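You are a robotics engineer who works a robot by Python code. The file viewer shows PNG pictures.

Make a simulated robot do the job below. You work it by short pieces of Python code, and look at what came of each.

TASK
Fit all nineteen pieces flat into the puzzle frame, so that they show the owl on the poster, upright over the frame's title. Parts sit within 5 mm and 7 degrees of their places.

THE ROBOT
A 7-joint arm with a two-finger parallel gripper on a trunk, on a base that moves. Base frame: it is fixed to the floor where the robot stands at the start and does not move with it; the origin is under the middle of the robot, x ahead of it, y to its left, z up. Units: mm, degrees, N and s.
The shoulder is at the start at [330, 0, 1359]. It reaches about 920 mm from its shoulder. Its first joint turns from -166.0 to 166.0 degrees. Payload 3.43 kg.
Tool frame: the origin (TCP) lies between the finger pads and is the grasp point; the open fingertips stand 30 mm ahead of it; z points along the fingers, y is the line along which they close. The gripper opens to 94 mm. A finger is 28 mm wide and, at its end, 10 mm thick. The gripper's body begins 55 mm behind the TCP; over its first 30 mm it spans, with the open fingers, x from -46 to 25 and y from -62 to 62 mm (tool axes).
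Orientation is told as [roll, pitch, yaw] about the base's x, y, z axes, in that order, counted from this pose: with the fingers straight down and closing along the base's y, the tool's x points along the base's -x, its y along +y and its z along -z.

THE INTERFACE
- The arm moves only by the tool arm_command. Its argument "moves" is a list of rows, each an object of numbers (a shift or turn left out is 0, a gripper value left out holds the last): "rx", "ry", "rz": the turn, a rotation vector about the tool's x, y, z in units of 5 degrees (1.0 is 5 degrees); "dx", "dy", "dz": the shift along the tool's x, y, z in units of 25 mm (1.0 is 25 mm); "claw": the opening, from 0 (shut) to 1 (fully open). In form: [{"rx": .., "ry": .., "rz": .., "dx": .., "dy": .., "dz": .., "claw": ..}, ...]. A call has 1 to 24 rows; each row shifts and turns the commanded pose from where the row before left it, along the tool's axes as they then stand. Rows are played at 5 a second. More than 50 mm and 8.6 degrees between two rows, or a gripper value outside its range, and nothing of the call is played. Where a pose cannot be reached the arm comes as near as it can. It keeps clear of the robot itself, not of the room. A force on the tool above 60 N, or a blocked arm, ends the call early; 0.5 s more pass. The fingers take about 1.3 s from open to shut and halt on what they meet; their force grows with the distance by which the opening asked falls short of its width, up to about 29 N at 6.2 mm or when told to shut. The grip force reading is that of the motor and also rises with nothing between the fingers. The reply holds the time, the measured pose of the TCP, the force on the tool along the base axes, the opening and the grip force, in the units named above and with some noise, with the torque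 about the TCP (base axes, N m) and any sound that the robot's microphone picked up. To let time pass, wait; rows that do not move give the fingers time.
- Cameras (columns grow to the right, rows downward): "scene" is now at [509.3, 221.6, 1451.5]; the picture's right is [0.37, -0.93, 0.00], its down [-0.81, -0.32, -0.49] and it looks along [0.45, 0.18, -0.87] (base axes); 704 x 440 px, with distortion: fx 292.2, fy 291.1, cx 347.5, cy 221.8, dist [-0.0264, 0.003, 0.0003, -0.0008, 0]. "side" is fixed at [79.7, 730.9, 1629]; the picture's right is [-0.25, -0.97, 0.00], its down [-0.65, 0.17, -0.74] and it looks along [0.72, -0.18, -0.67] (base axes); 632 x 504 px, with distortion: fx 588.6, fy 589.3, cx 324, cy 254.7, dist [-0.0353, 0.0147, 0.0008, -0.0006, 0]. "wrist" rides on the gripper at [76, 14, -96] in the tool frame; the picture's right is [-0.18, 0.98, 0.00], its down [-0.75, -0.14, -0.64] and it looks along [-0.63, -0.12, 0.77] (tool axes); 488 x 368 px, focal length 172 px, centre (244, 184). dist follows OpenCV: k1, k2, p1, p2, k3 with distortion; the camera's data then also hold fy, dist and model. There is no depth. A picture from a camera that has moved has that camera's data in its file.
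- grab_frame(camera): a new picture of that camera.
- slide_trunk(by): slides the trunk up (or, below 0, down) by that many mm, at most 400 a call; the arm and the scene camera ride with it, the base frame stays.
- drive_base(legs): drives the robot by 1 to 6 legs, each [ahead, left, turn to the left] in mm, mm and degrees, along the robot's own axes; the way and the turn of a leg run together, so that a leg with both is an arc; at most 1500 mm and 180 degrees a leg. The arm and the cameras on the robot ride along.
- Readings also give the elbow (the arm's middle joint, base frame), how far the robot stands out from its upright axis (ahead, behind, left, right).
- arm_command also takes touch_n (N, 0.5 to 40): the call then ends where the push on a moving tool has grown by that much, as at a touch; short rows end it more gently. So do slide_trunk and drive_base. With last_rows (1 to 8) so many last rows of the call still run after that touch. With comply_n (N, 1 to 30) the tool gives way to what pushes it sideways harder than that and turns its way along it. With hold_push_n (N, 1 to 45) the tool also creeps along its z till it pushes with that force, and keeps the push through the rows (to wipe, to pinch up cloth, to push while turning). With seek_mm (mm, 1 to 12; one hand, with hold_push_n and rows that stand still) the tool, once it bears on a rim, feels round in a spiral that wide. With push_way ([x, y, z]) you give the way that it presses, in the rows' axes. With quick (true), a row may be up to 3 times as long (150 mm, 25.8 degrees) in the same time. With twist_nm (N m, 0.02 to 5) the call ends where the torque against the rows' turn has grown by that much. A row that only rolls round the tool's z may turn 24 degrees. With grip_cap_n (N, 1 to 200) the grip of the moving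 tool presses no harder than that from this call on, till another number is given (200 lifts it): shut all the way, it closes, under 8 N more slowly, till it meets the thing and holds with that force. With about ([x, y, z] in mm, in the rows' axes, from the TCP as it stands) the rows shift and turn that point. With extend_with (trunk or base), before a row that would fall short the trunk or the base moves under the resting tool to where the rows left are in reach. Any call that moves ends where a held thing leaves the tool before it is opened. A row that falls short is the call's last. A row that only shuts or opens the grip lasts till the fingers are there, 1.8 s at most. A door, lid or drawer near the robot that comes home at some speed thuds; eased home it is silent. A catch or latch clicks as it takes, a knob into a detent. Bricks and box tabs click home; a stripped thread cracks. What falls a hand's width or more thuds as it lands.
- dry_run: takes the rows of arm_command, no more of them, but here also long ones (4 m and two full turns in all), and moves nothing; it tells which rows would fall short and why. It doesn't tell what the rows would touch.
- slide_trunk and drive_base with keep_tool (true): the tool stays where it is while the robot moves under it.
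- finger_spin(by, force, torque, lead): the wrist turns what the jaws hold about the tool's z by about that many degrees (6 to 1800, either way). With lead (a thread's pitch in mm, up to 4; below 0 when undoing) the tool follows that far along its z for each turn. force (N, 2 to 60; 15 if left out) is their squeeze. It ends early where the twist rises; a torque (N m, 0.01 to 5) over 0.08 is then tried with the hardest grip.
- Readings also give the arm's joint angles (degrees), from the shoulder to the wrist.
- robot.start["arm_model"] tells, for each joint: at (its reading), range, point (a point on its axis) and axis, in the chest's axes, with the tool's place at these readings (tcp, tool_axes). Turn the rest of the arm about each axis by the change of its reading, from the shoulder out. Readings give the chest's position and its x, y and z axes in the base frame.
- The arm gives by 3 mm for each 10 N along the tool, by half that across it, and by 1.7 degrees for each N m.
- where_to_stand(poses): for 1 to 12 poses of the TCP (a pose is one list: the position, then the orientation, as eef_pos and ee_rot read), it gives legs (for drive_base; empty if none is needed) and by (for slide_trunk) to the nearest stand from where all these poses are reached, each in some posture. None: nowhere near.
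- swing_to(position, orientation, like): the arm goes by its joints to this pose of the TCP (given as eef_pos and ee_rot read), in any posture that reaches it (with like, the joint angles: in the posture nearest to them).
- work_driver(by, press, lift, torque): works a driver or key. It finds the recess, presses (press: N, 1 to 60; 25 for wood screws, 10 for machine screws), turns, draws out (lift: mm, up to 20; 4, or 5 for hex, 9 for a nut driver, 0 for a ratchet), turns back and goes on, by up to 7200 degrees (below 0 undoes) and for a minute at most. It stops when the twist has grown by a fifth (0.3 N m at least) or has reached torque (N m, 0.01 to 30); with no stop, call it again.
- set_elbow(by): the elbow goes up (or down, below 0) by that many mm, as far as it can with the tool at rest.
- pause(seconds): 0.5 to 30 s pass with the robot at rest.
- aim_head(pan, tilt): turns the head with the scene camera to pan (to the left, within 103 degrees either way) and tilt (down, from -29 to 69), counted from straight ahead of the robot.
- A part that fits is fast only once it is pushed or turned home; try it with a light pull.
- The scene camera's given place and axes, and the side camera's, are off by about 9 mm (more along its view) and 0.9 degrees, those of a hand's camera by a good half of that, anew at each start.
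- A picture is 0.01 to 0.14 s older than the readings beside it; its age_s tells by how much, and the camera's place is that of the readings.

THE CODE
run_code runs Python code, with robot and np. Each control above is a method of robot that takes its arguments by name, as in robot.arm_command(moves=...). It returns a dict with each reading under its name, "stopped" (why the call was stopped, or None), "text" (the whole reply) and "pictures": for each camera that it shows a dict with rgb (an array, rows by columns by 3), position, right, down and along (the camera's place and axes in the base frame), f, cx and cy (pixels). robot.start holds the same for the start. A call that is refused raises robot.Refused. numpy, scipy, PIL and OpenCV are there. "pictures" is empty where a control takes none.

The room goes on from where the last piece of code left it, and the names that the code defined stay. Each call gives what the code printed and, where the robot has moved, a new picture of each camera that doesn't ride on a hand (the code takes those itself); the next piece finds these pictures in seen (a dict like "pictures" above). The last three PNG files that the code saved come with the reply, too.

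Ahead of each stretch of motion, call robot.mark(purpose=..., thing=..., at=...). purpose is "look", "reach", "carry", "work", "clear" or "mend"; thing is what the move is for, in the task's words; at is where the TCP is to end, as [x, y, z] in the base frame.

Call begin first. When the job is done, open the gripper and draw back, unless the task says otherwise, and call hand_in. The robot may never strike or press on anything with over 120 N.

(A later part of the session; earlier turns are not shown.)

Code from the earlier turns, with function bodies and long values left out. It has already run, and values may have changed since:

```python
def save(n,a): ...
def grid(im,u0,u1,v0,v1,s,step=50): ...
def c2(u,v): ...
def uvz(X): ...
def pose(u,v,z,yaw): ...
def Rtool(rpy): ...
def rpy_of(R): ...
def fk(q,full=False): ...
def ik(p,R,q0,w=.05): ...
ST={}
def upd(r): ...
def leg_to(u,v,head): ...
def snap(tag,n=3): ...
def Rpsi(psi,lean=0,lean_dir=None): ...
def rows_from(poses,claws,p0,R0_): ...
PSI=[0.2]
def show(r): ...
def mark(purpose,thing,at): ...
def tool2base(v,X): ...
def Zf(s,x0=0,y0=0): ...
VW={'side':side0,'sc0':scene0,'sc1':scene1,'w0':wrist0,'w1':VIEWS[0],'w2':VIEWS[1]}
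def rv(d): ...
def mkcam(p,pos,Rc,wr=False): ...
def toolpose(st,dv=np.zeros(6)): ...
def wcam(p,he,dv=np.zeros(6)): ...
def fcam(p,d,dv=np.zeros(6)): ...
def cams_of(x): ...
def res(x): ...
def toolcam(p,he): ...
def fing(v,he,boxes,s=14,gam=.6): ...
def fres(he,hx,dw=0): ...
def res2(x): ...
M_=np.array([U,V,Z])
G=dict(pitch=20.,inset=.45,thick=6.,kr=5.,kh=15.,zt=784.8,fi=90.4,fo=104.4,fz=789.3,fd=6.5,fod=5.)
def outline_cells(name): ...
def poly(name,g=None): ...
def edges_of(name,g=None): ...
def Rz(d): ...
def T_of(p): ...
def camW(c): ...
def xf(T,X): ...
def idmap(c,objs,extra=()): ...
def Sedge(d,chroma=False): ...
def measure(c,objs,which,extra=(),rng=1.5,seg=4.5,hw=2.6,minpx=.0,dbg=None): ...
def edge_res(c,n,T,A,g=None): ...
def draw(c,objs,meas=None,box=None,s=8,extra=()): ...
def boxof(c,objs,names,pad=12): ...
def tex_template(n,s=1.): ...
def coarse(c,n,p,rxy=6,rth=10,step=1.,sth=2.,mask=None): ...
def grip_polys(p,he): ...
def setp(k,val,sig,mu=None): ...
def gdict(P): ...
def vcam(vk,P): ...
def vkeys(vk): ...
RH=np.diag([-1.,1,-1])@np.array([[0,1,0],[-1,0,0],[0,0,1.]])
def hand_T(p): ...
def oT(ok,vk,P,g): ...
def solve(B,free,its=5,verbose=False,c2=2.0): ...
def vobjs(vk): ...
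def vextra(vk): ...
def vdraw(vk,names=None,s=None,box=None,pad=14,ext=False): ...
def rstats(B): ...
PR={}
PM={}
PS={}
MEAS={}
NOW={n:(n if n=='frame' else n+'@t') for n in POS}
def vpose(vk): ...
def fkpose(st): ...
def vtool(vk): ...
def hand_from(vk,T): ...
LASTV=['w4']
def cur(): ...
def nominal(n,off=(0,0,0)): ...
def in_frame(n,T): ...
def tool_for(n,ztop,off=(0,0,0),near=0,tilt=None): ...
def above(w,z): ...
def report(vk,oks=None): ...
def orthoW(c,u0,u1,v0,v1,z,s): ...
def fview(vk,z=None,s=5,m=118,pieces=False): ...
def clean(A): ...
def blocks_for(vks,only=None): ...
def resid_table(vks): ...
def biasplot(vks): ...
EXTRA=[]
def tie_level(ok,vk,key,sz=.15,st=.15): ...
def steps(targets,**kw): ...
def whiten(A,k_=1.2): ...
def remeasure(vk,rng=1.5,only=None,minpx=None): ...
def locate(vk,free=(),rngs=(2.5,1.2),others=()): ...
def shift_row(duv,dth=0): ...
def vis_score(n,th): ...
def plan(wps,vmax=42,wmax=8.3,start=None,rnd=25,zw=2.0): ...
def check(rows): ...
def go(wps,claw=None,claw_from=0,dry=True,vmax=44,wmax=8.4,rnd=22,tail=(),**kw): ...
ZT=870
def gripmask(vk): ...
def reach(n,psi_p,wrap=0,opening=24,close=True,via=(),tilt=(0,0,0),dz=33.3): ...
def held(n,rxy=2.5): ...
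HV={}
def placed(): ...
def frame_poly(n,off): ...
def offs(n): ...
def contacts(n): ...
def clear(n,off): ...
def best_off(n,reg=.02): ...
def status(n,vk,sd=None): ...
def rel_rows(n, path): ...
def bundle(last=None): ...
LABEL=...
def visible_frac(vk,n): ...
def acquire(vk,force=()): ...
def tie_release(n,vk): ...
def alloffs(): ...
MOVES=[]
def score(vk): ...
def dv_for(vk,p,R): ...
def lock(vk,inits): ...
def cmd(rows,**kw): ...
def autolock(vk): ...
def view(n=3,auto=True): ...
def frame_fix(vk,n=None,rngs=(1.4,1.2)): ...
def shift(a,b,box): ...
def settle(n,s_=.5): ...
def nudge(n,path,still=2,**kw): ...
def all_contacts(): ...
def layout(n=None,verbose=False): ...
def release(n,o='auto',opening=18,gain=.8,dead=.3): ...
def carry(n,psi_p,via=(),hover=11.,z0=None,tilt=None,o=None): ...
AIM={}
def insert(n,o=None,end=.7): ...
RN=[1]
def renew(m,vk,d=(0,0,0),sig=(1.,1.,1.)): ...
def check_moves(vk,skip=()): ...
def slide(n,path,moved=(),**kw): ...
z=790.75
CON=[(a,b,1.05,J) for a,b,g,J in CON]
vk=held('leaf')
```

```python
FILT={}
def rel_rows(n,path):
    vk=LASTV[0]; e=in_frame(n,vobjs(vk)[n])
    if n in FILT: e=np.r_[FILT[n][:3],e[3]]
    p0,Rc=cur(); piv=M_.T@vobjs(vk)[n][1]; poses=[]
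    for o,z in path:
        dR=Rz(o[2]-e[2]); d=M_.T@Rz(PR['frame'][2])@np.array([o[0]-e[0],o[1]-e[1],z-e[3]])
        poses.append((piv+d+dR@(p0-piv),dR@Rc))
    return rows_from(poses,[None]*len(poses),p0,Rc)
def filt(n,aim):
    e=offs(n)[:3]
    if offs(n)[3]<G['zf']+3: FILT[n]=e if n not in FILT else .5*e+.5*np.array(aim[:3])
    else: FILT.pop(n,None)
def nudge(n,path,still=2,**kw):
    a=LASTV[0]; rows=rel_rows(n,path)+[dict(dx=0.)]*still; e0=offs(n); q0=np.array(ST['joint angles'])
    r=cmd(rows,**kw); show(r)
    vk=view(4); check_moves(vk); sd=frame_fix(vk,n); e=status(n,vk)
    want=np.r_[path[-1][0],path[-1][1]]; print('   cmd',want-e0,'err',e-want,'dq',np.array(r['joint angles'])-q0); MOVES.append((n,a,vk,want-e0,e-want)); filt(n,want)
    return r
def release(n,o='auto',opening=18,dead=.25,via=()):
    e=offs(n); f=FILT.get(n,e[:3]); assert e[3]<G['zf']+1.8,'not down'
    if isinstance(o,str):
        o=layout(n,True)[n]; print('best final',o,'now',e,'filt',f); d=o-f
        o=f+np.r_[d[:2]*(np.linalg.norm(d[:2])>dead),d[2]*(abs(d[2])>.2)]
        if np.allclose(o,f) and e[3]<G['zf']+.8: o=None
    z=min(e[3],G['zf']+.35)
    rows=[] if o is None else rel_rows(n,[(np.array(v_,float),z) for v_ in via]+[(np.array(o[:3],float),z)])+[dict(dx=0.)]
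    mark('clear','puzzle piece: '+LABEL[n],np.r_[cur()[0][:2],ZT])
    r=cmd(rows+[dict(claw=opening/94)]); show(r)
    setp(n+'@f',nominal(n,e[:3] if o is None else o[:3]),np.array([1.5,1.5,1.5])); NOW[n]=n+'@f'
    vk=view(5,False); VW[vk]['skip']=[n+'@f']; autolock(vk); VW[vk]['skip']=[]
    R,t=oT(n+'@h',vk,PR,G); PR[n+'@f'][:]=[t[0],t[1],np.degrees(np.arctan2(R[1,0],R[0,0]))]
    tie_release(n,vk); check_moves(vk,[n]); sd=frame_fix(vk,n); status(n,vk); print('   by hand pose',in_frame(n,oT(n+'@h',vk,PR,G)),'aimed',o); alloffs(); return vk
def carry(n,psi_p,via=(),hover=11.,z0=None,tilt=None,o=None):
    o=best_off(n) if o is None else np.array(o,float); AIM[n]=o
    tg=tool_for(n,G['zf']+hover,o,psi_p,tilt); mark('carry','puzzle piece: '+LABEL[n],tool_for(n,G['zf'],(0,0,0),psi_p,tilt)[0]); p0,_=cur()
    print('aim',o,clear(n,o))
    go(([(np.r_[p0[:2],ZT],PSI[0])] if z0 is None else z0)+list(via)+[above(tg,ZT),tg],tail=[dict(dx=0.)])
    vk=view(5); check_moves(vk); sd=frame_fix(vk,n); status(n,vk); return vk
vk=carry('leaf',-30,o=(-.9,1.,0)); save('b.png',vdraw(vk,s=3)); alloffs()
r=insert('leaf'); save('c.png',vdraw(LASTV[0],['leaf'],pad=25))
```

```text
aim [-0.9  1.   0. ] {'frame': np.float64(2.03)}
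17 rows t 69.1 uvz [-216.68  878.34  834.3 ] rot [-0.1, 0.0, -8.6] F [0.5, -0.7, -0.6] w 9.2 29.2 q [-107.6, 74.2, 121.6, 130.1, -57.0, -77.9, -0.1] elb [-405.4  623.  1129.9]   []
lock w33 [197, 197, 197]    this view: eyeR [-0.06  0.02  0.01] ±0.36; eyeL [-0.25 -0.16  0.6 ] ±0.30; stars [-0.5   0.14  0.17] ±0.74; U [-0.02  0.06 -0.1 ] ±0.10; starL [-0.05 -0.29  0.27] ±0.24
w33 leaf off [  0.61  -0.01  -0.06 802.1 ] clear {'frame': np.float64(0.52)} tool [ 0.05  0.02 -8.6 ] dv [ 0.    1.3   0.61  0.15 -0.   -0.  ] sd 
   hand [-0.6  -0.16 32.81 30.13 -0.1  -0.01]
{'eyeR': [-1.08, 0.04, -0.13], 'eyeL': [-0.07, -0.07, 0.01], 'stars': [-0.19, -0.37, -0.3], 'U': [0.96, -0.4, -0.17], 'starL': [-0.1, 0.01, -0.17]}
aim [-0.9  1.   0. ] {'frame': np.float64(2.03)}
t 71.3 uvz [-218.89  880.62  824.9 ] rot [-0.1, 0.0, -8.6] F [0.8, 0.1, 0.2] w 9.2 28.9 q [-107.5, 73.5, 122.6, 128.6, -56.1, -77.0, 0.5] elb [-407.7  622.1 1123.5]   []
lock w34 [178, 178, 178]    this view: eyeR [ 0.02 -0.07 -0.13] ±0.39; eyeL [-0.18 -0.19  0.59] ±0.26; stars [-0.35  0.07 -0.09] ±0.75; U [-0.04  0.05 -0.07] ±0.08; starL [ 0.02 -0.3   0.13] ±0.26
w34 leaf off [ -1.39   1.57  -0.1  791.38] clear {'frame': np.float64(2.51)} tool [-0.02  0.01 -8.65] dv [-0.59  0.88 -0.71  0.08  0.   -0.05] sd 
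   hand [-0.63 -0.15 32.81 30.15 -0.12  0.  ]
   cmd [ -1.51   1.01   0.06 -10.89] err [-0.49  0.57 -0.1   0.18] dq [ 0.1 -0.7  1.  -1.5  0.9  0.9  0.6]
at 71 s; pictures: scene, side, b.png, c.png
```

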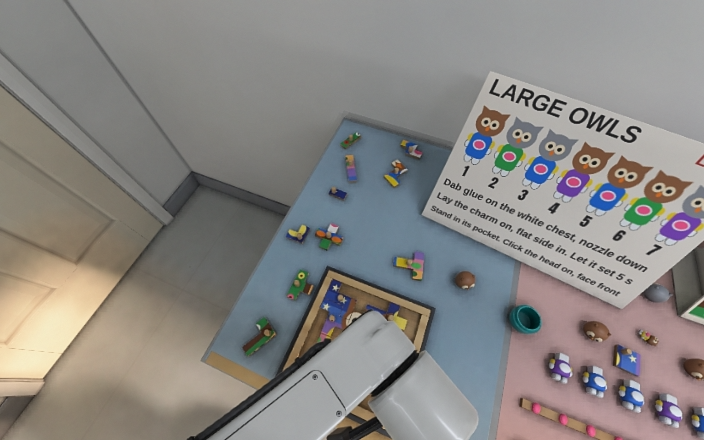

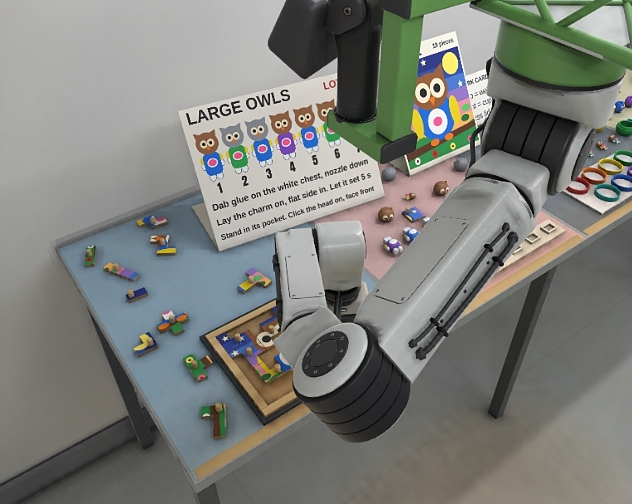

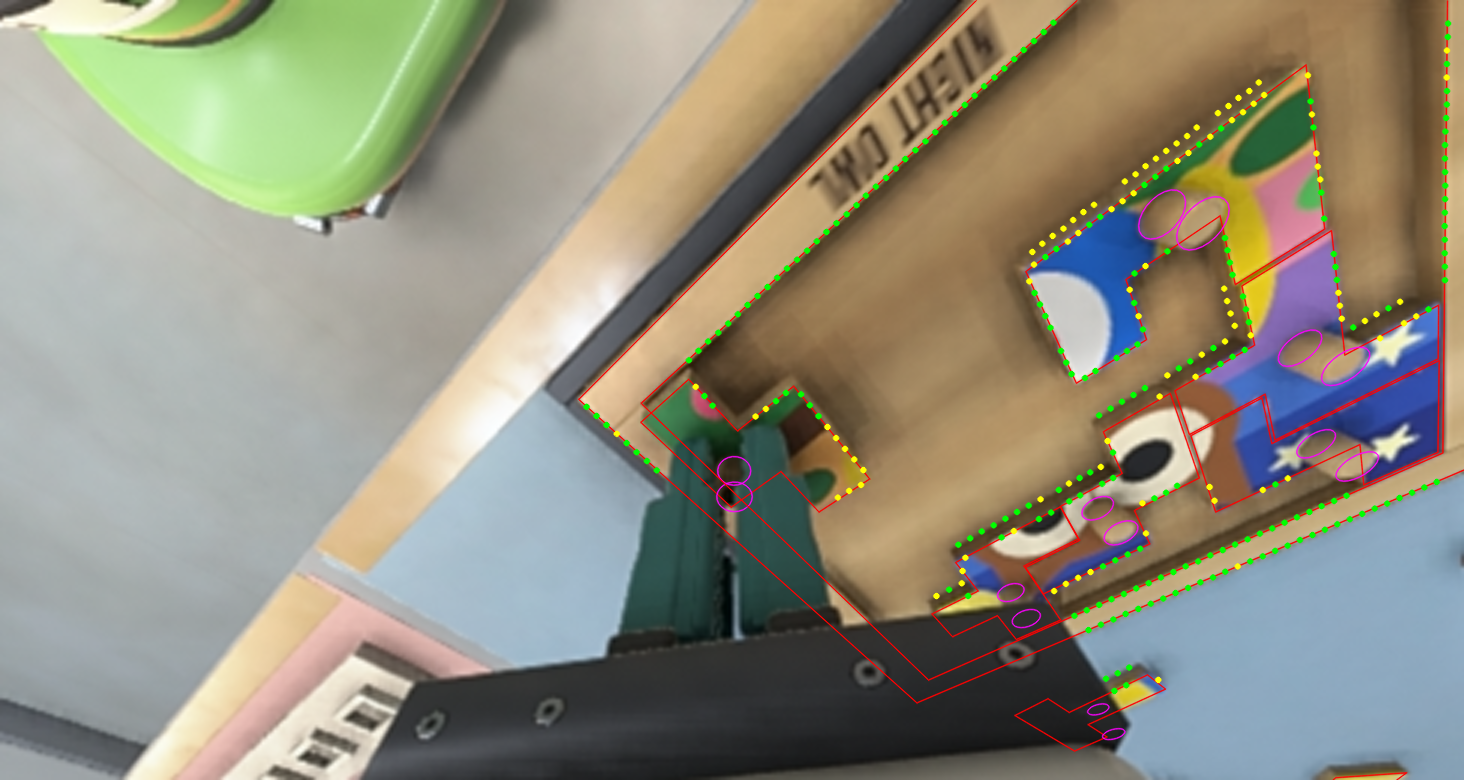

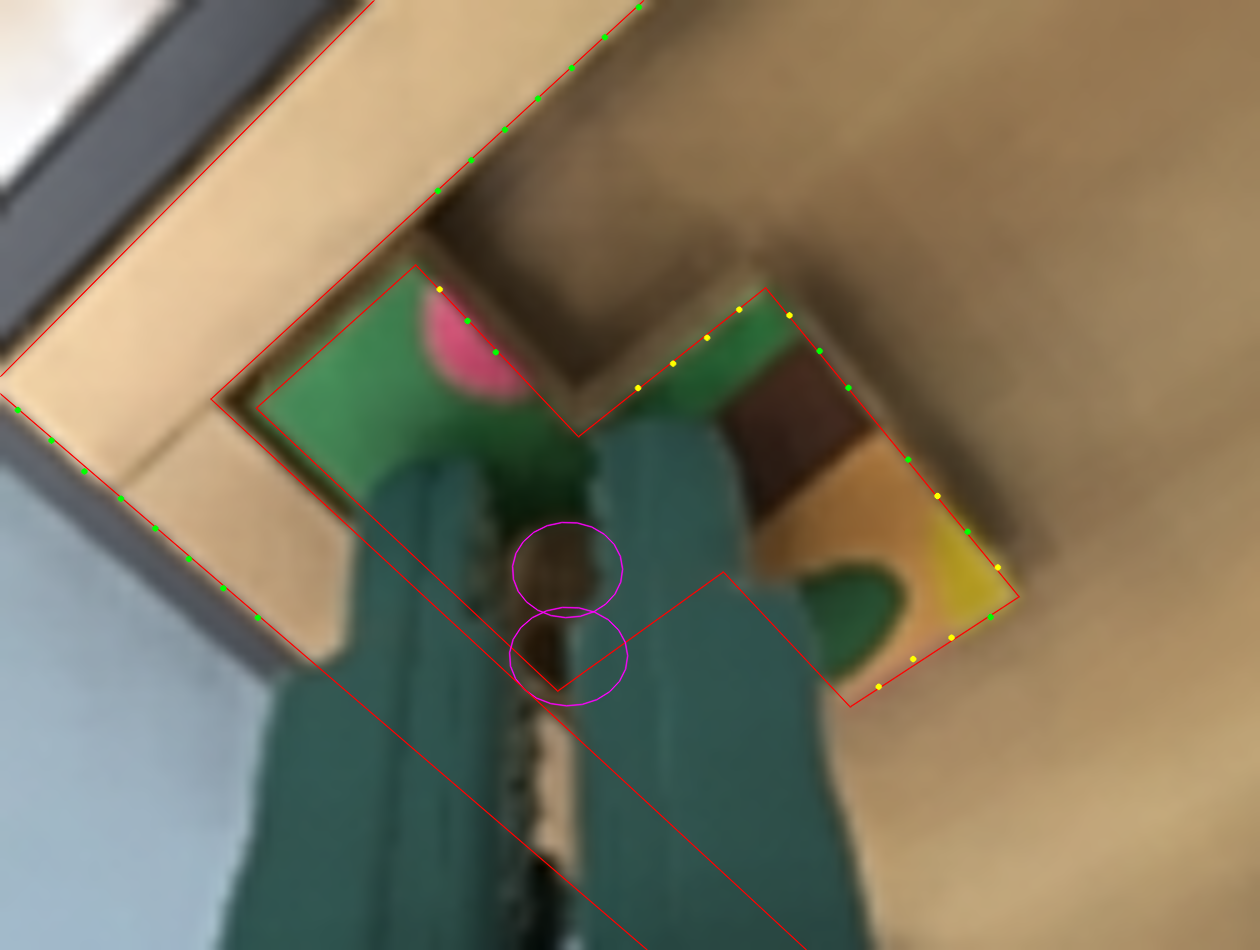

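```python
vk=release('leaf'); save('a.png',vdraw(vk,['leaf'],pad=25))
reach('flow',30); vk=held('flow'); acquire(vk)
save('c.png',vdraw(vk,['flow']))
```

```text
future min gaps {'red': np.float64(0.89), 'branch': np.float64(0.87), 'feet': np.float64(0.69), 'flow': np.float64(0.93), 'T': np.float64(0.67), 'strip': np.float64(0.79), 'beak': np.float64(0.56), 'chest': np.float64(0.6), 'dom': np.float64(0.65), 'L': np.float64(0.69), 'moon': np.float64(1.02), 'sq': np.float64(0.82), 'P': np.float64(0.78)}
best final [ 0.54 -0.15  0.09] now [ -1.39   1.57  -0.1  791.38] filt [-1.39  1.57 -0.1 ]
t 72.4 uvz [-215.75  878.51  824.5 ] rot [-0.1, -0.2, -8.6] F [-0.4, 0.7, -0.1] w 18.1 0.1 q [-107.7, 73.3, 122.9, 129.0, -55.7, -77.1, 0.0] elb [-408.   618.7 1123. ]   []
lock w35 [189, 189, 153]    this view: eyeR [-0.08 -0.04 -0.01] ±0.42; eyeL [-0.16 -0.18  0.53] ±0.27; stars [-0.35  0.08 -0.1 ] ±0.74; U [-0.05  0.07 -0.11] ±0.09; starL [ 0.1  -0.23 -0.08] ±0.26
w35 leaf off [  0.62  -0.45   0.18 790.51] clear {'frame': np.float64(0.42)} tool [-0.05 -0.04 -8.43] dv [-0.96  1.84 -1.01  0.08  0.15  0.17] sd 
   by hand pose [  0.75  -0.51   0.13 790.69] aimed [ 0.54 -0.15 -0.1 ]
{'eyeR': [-1.09, 0.03, -0.14], 'eyeL': [-0.12, -0.08, 0.11], 'leaf': [0.62, -0.45, 0.18], 'stars': [-0.2, -0.37, -0.3], 'U': [0.95, -0.39, -0.19], 'starL': [-0.09, -0.01, -0.16]}
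12 rows t 75.7 uvz [-446.88  993.69  819.6 ] rot [0.3, -0.1, -38.5] F [0.1, -0.5, -1.3] w 8.8 28.7 q [-96.4, 78.0, 112.1, 82.6, -80.1, -66.7, 69.8] elb [-424.1  694.5 1160.4]   []
lock w36 [234, 233, 234] w36 expected [ -0.39  -0.07  33.9  -30.08  -0.15  -0.22] coarse [ -1.32   0.37  33.89 -33.07] 
in hand [ -0.49  -0.31  33.9  -30.24  -0.15  -0.21] sd [0.22 0.21 0.15 0.39 0.22 0.22] dv [ 0.02  1.76 -0.2  -0.1   0.01 -0.03]
w36 flow@h 0:n5 -0.00±0.13 w4 | 1:n1 +0.10±0.00 w-0 | 2:n2 -0.05±0.07 w-4 | 7:n2 -0.08±0.24 w-3
at 76 s; pictures: scene, side, a.png, c.png
```

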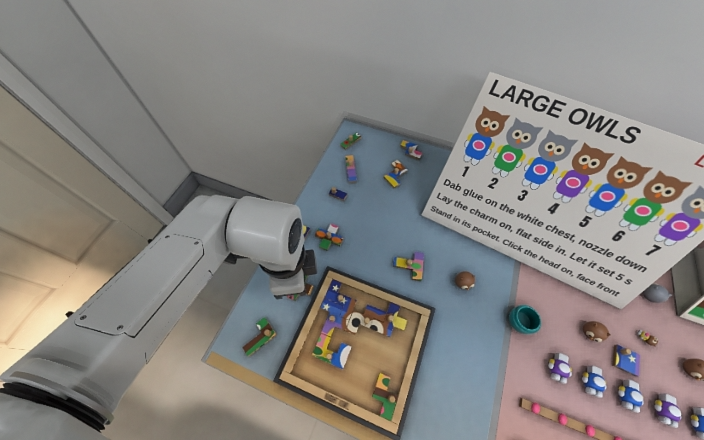

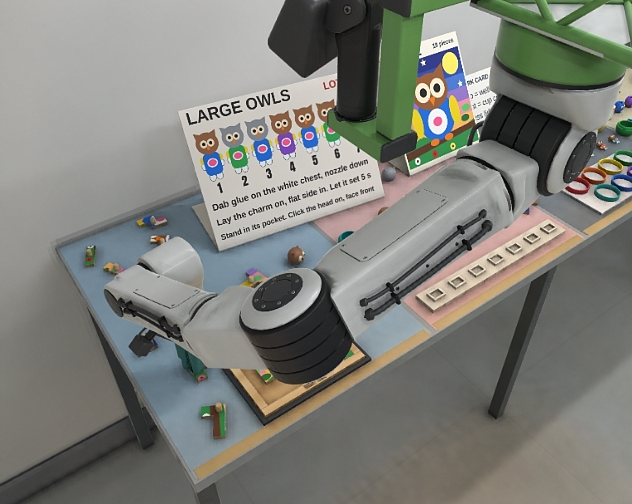

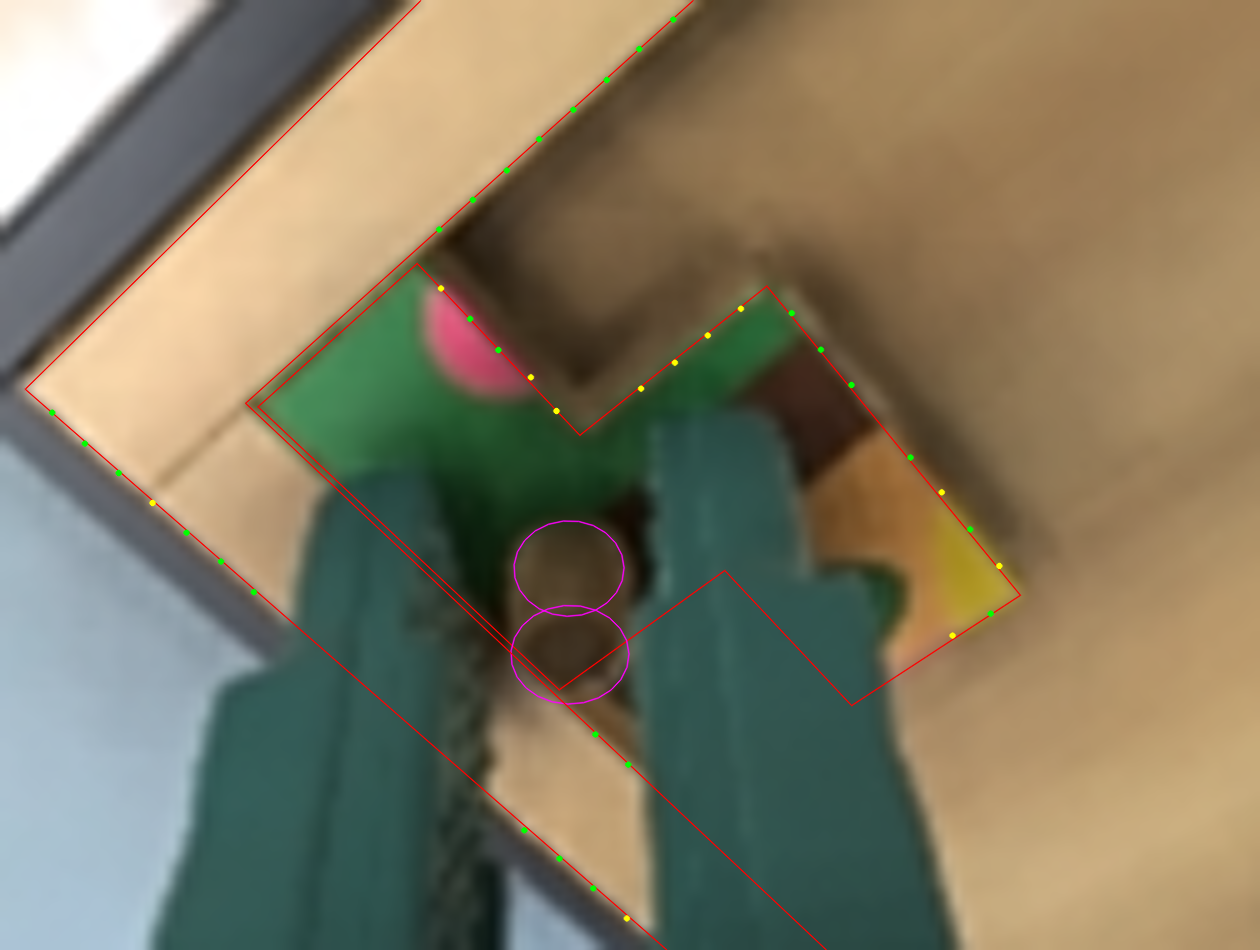

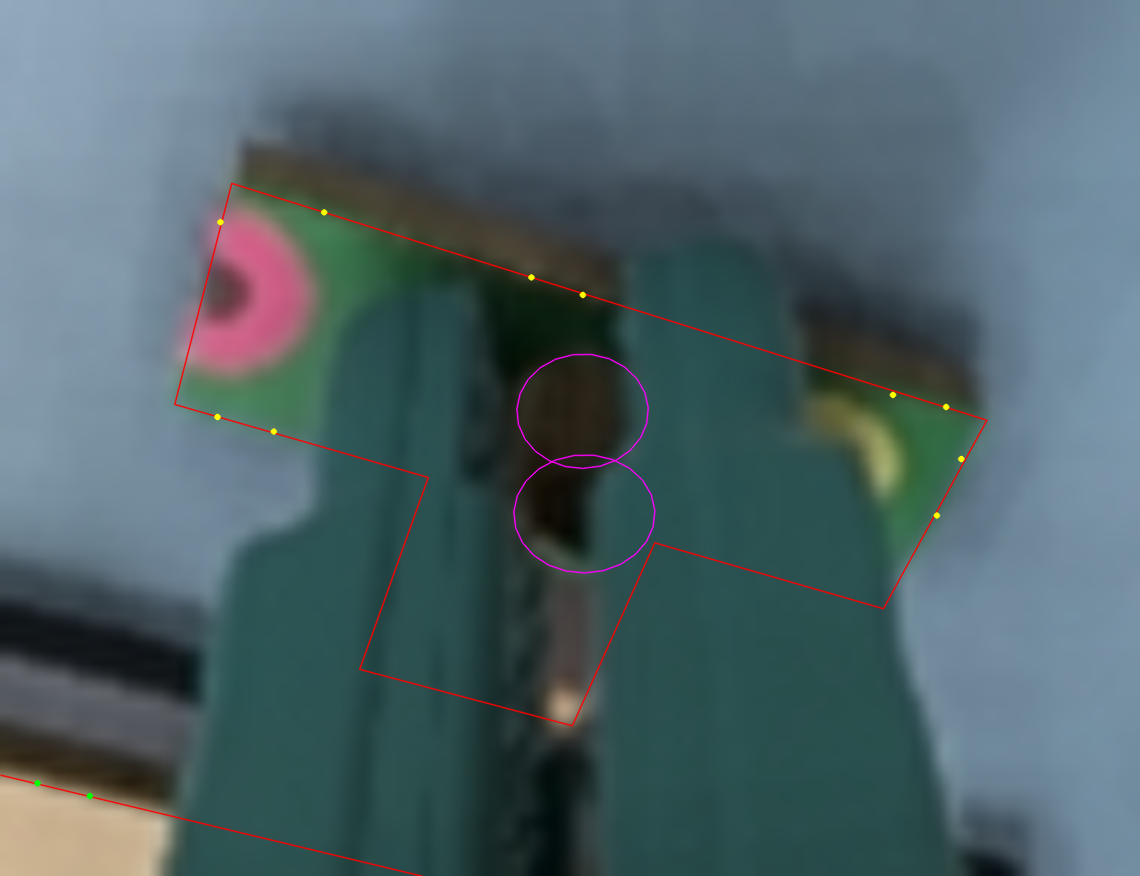

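```python
def tie_grasp(n,vk,sx=.25,sth=.3):
    def f(P):
        g=gdict(P); h=P[n+'@h']; tp,R=toolpose(VW[vk]['st'],P['dv:'+vk]); Rp,t=oT(n+'@t',vk,P,g); Q=RH.T@R.T@M_.T@Rp; tt=R.T@(M_.T@t-tp)
        return np.array([(h[0]-tt[0])/sx,((h[3]-np.degrees(np.arctan2(Q[1,0],Q[0,0]))+180)%360-180)/sth])
    EXTRA.append((f,['g',n+'@h',n+'@t','dv:'+vk],(vk,n+'@h','grasp')))
tie_grasp('flow',HV['flow'][0])
def insert(n,o=None,end=.7,gain=.8):
    o=AIM[n] if o is None else np.array(o,float); e=offs(n); z=e[3]; zf=G['zf']; zs=[min(z,zf+10.6),zf+9.4,zf+8.3,zf+7.2,zf+5.6,zf+3.4,zf+1.7,zf+end]
    zs=[zs[0]]+[q for q in zs[1:] if q<zs[0]-.3]; oc=e[:3]+(o-e[:3])*[gain,gain,1]
    print('aim',o,clear(n,o)); return nudge(n,[(oc,q) for q in zs],touch_n=3)
o=best_off('flow'); o[0]=-1.2
vk=carry('flow',30,o=o); save('b.png',vdraw(vk,s=3)); alloffs(); print(best_off('flow'))
```

```text
aim [-1.2  -0.   -0.25] {'frame': np.float64(1.01), 'leaf': np.float64(0.68)}
16 rows t 79.1 uvz [-257.87  857.98  835.4 ] rot [0.0, 0.3, 51.4] F [-0.9, -1.2, 0.0] w 8.8 28.8 q [-118.8, 71.2, 118.7, 127.7, -57.6, -81.0, -46.1] elb [-380.8  561.1 1115.7]   []
lock w37 [66, 66, 66]    this view: U [ 0.    0.14 -0.97] ±0.70
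w37 flow off [  0.22  -0.74  -0.37 801.17] clear {'frame': np.float64(0.21), 'leaf': np.float64(1.35)} tool [ 0.23  0.26 51.46] dv [ 0.13  0.09 -0.35  0.17  0.15  0.06] sd 
   hand [ -0.5   -0.38  33.88 -30.25  -0.14  -0.17]
{'eyeR': [-1.09, 0.03, -0.14], 'eyeL': [-0.12, -0.08, 0.11], 'leaf': [0.62, -0.45, 0.18], 'stars': [-0.2, -0.37, -0.3], 'U': [0.95, -0.39, -0.19], 'starL': [-0.09, -0.01, -0.16]}
[-0.15 -0.   -0.25]
at 79 s; pictures: scene, side, b.png
```

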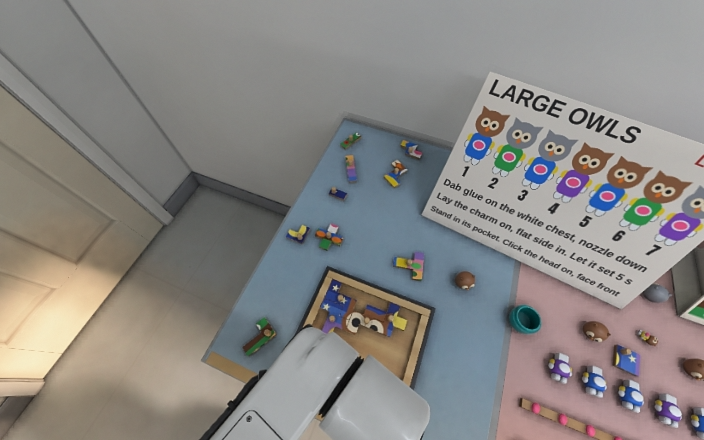

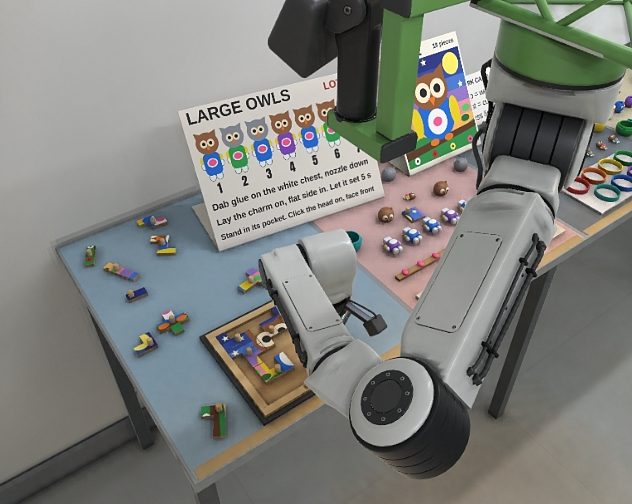

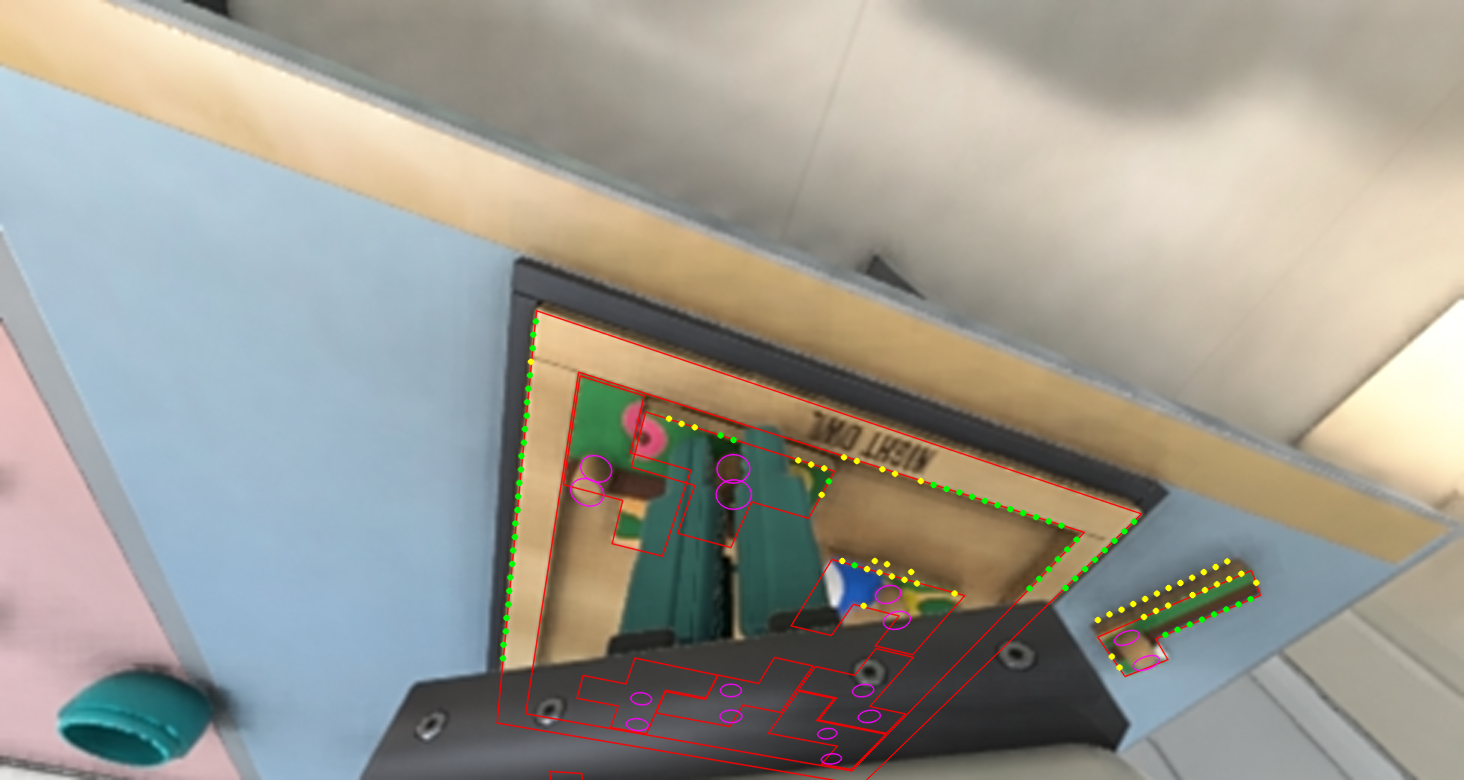

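```python
r=insert('flow',o=(-1.2,-.1,-.15)); save('c.png',vdraw(LASTV[0],['flow','leaf'],pad=25))
```

```text
aim [-1.2  -0.1  -0.15] {'frame': np.float64(0.96), 'leaf': np.float64(0.76)}
t 81.2 uvz [-260.28  858.4   825.7 ] rot [0.1, 0.4, 52.0] F [0.5, 0.4, -0.3] w 8.8 29.3 q [-118.9, 70.5, 119.6, 126.5, -56.6, -80.2, -45.9] elb [-380.9  559.9 1109.1]   []
lock w38 [62, 63, 63]    this view: leaf [-0.22 -0.6   0.38] ±0.45; U [-0.01  0.24 -0.06] ±0.70
w38 flow off [ -1.48  -0.23   0.08 791.49] clear {'frame': np.float64(0.86), 'leaf': np.float64(0.8)} tool [ 0.17  0.28 51.9 ] dv [ 0.43 -0.44 -0.35  0.14 -0.02 -0.1 ] sd 
   hand [ -0.45  -0.45  33.85 -30.23  -0.13  -0.14]
   cmd [-1.14  0.51  0.22 -9.96] err [-0.56 -0.    0.23  0.28] dq [-0.1 -0.7  0.9 -1.2  1.   0.8  0.2]
at 81 s; pictures: scene, side, c.png
```

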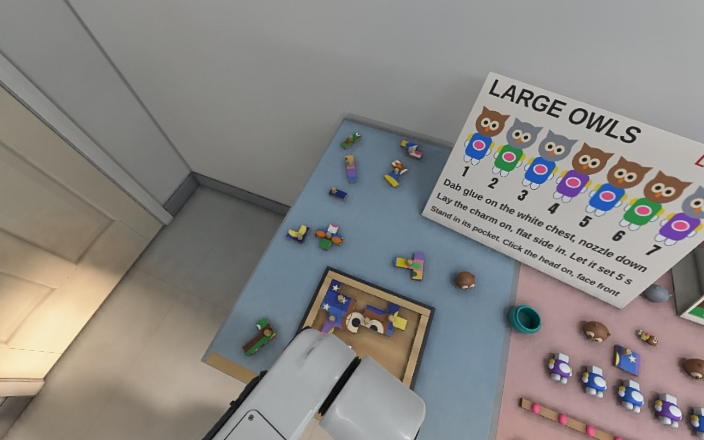

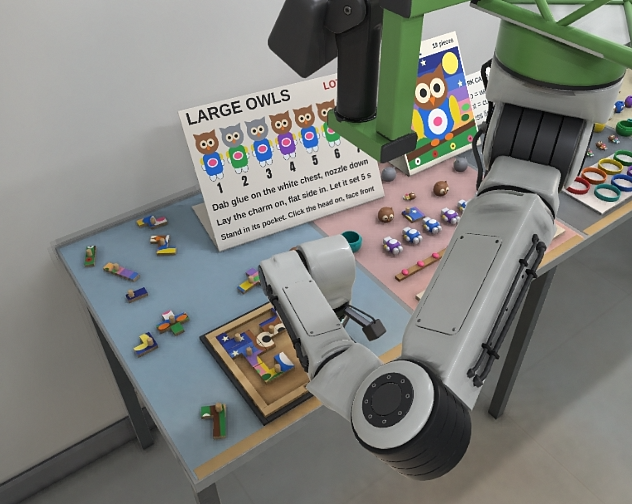

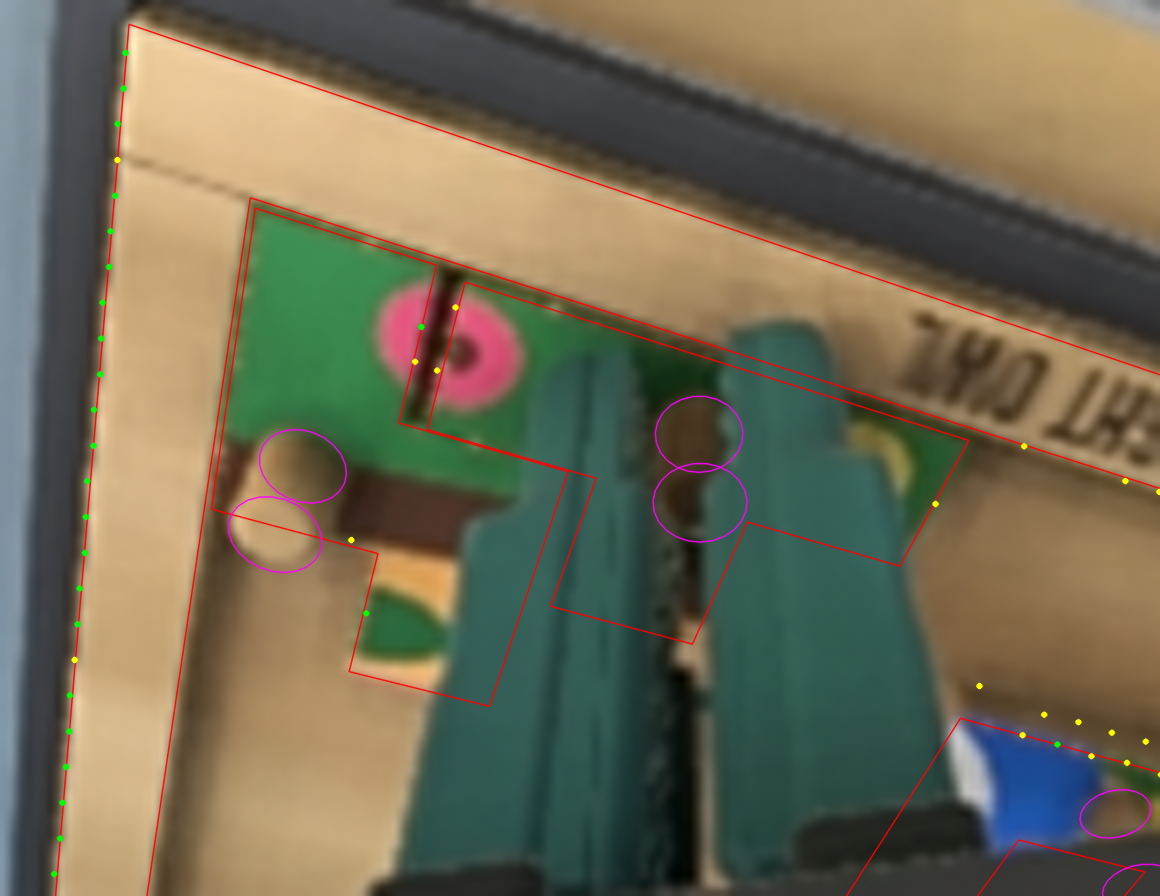

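```python
vk=release('flow'); save('a.png',vdraw(vk,['leaf','flow'],pad=25))
reach('T',30); vk=held('T'); tie_grasp('T',vk); acquire(vk)
save('b.png',vdraw(vk,s=3)); save('c.png',vdraw(vk,['T']))
```

```text
future min gaps {'red': np.float64(0.91), 'branch': np.float64(0.87), 'feet': np.float64(0.78), 'T': np.float64(0.65), 'strip': np.float64(0.79), 'beak': np.float64(0.56), 'chest': np.float64(0.63), 'dom': np.float64(0.65), 'L': np.float64(0.69), 'moon': np.float64(1.04), 'sq': np.float64(0.82), 'P': np.float64(0.78)}
best final [ 0.99 -0.46  0.05] now [ -1.48  -0.23   0.08 791.49] filt [-1.48 -0.23  0.08]
t 82.3 uvz [-256.26  859.6   823.7 ] rot [0.0, 0.4, 51.7] F [0.5, -0.4, -0.5] w 18.6 0.1 q [-118.8, 70.3, 119.8, 126.7, -56.3, -80.3, -46.2] elb [-378.5  565.5 1107.2]   []
lock w39 [63, 63, 63]    this view: U [-0.01  0.26 -0.07] ±0.76
w39 flow off [  1.1    0.05  -0.01 790.51] clear {'frame': np.float64(1.18), 'leaf': np.float64(0.54)} tool [ 0.26  0.27 51.81] dv [-0.91  0.53  0.58  0.26  0.12  0.11] sd 
   by hand pose [  1.1    0.05  -0.01 790.42] aimed [ 0.99 -0.46  0.08]
{'eyeR': [-1.09, 0.03, -0.14], 'eyeL': [-0.12, -0.08, 0.11], 'leaf': [0.54, -0.46, 0.24], 'stars': [-0.2, -0.37, -0.3], 'flow': [1.1, 0.05, -0.01], 'U': [0.95, -0.39, -0.19], 'starL': [-0.09, -0.01, -0.16]}
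12 rows t 85.8 uvz [-259.82 1117.63  821.  ] rot [-0.2, -0.2, 62.5] F [0.0, -0.4, 0.5] w 9.3 28.6 q [-76.6, 62.3, 95.9, 88.8, -62.1, -84.1, -55.7] elb [-369.3  809.3 1075.3]   []
lock w40 [91, 91, 91] w40 expected [ -0.45   0.41  34.93 -29.72  -0.17   0.19] coarse [ -0.72  -3.78  35.21 -33.72] 
in hand [ -0.4   -0.38  34.88 -30.23  -0.13   0.14] sd [0.16 0.12 0.29 0.21 0.22 0.22] dv [ 0.64 -1.03 -0.57 -0.02  0.02 -0.07]
w40 T@h 0:n3 +0.41±0.19 w4 | 1:n3 +0.04±0.19 w-1 | 2:n3 -0.01±0.26 w3 | 3:n11 +0.07±0.15 w-0 | 4:n1 +0.45±0.00 w-5 | 7:n2 +0.45±0.12 w-3
at 86 s; pictures: scene, side, a.png, b.png, c.png
```

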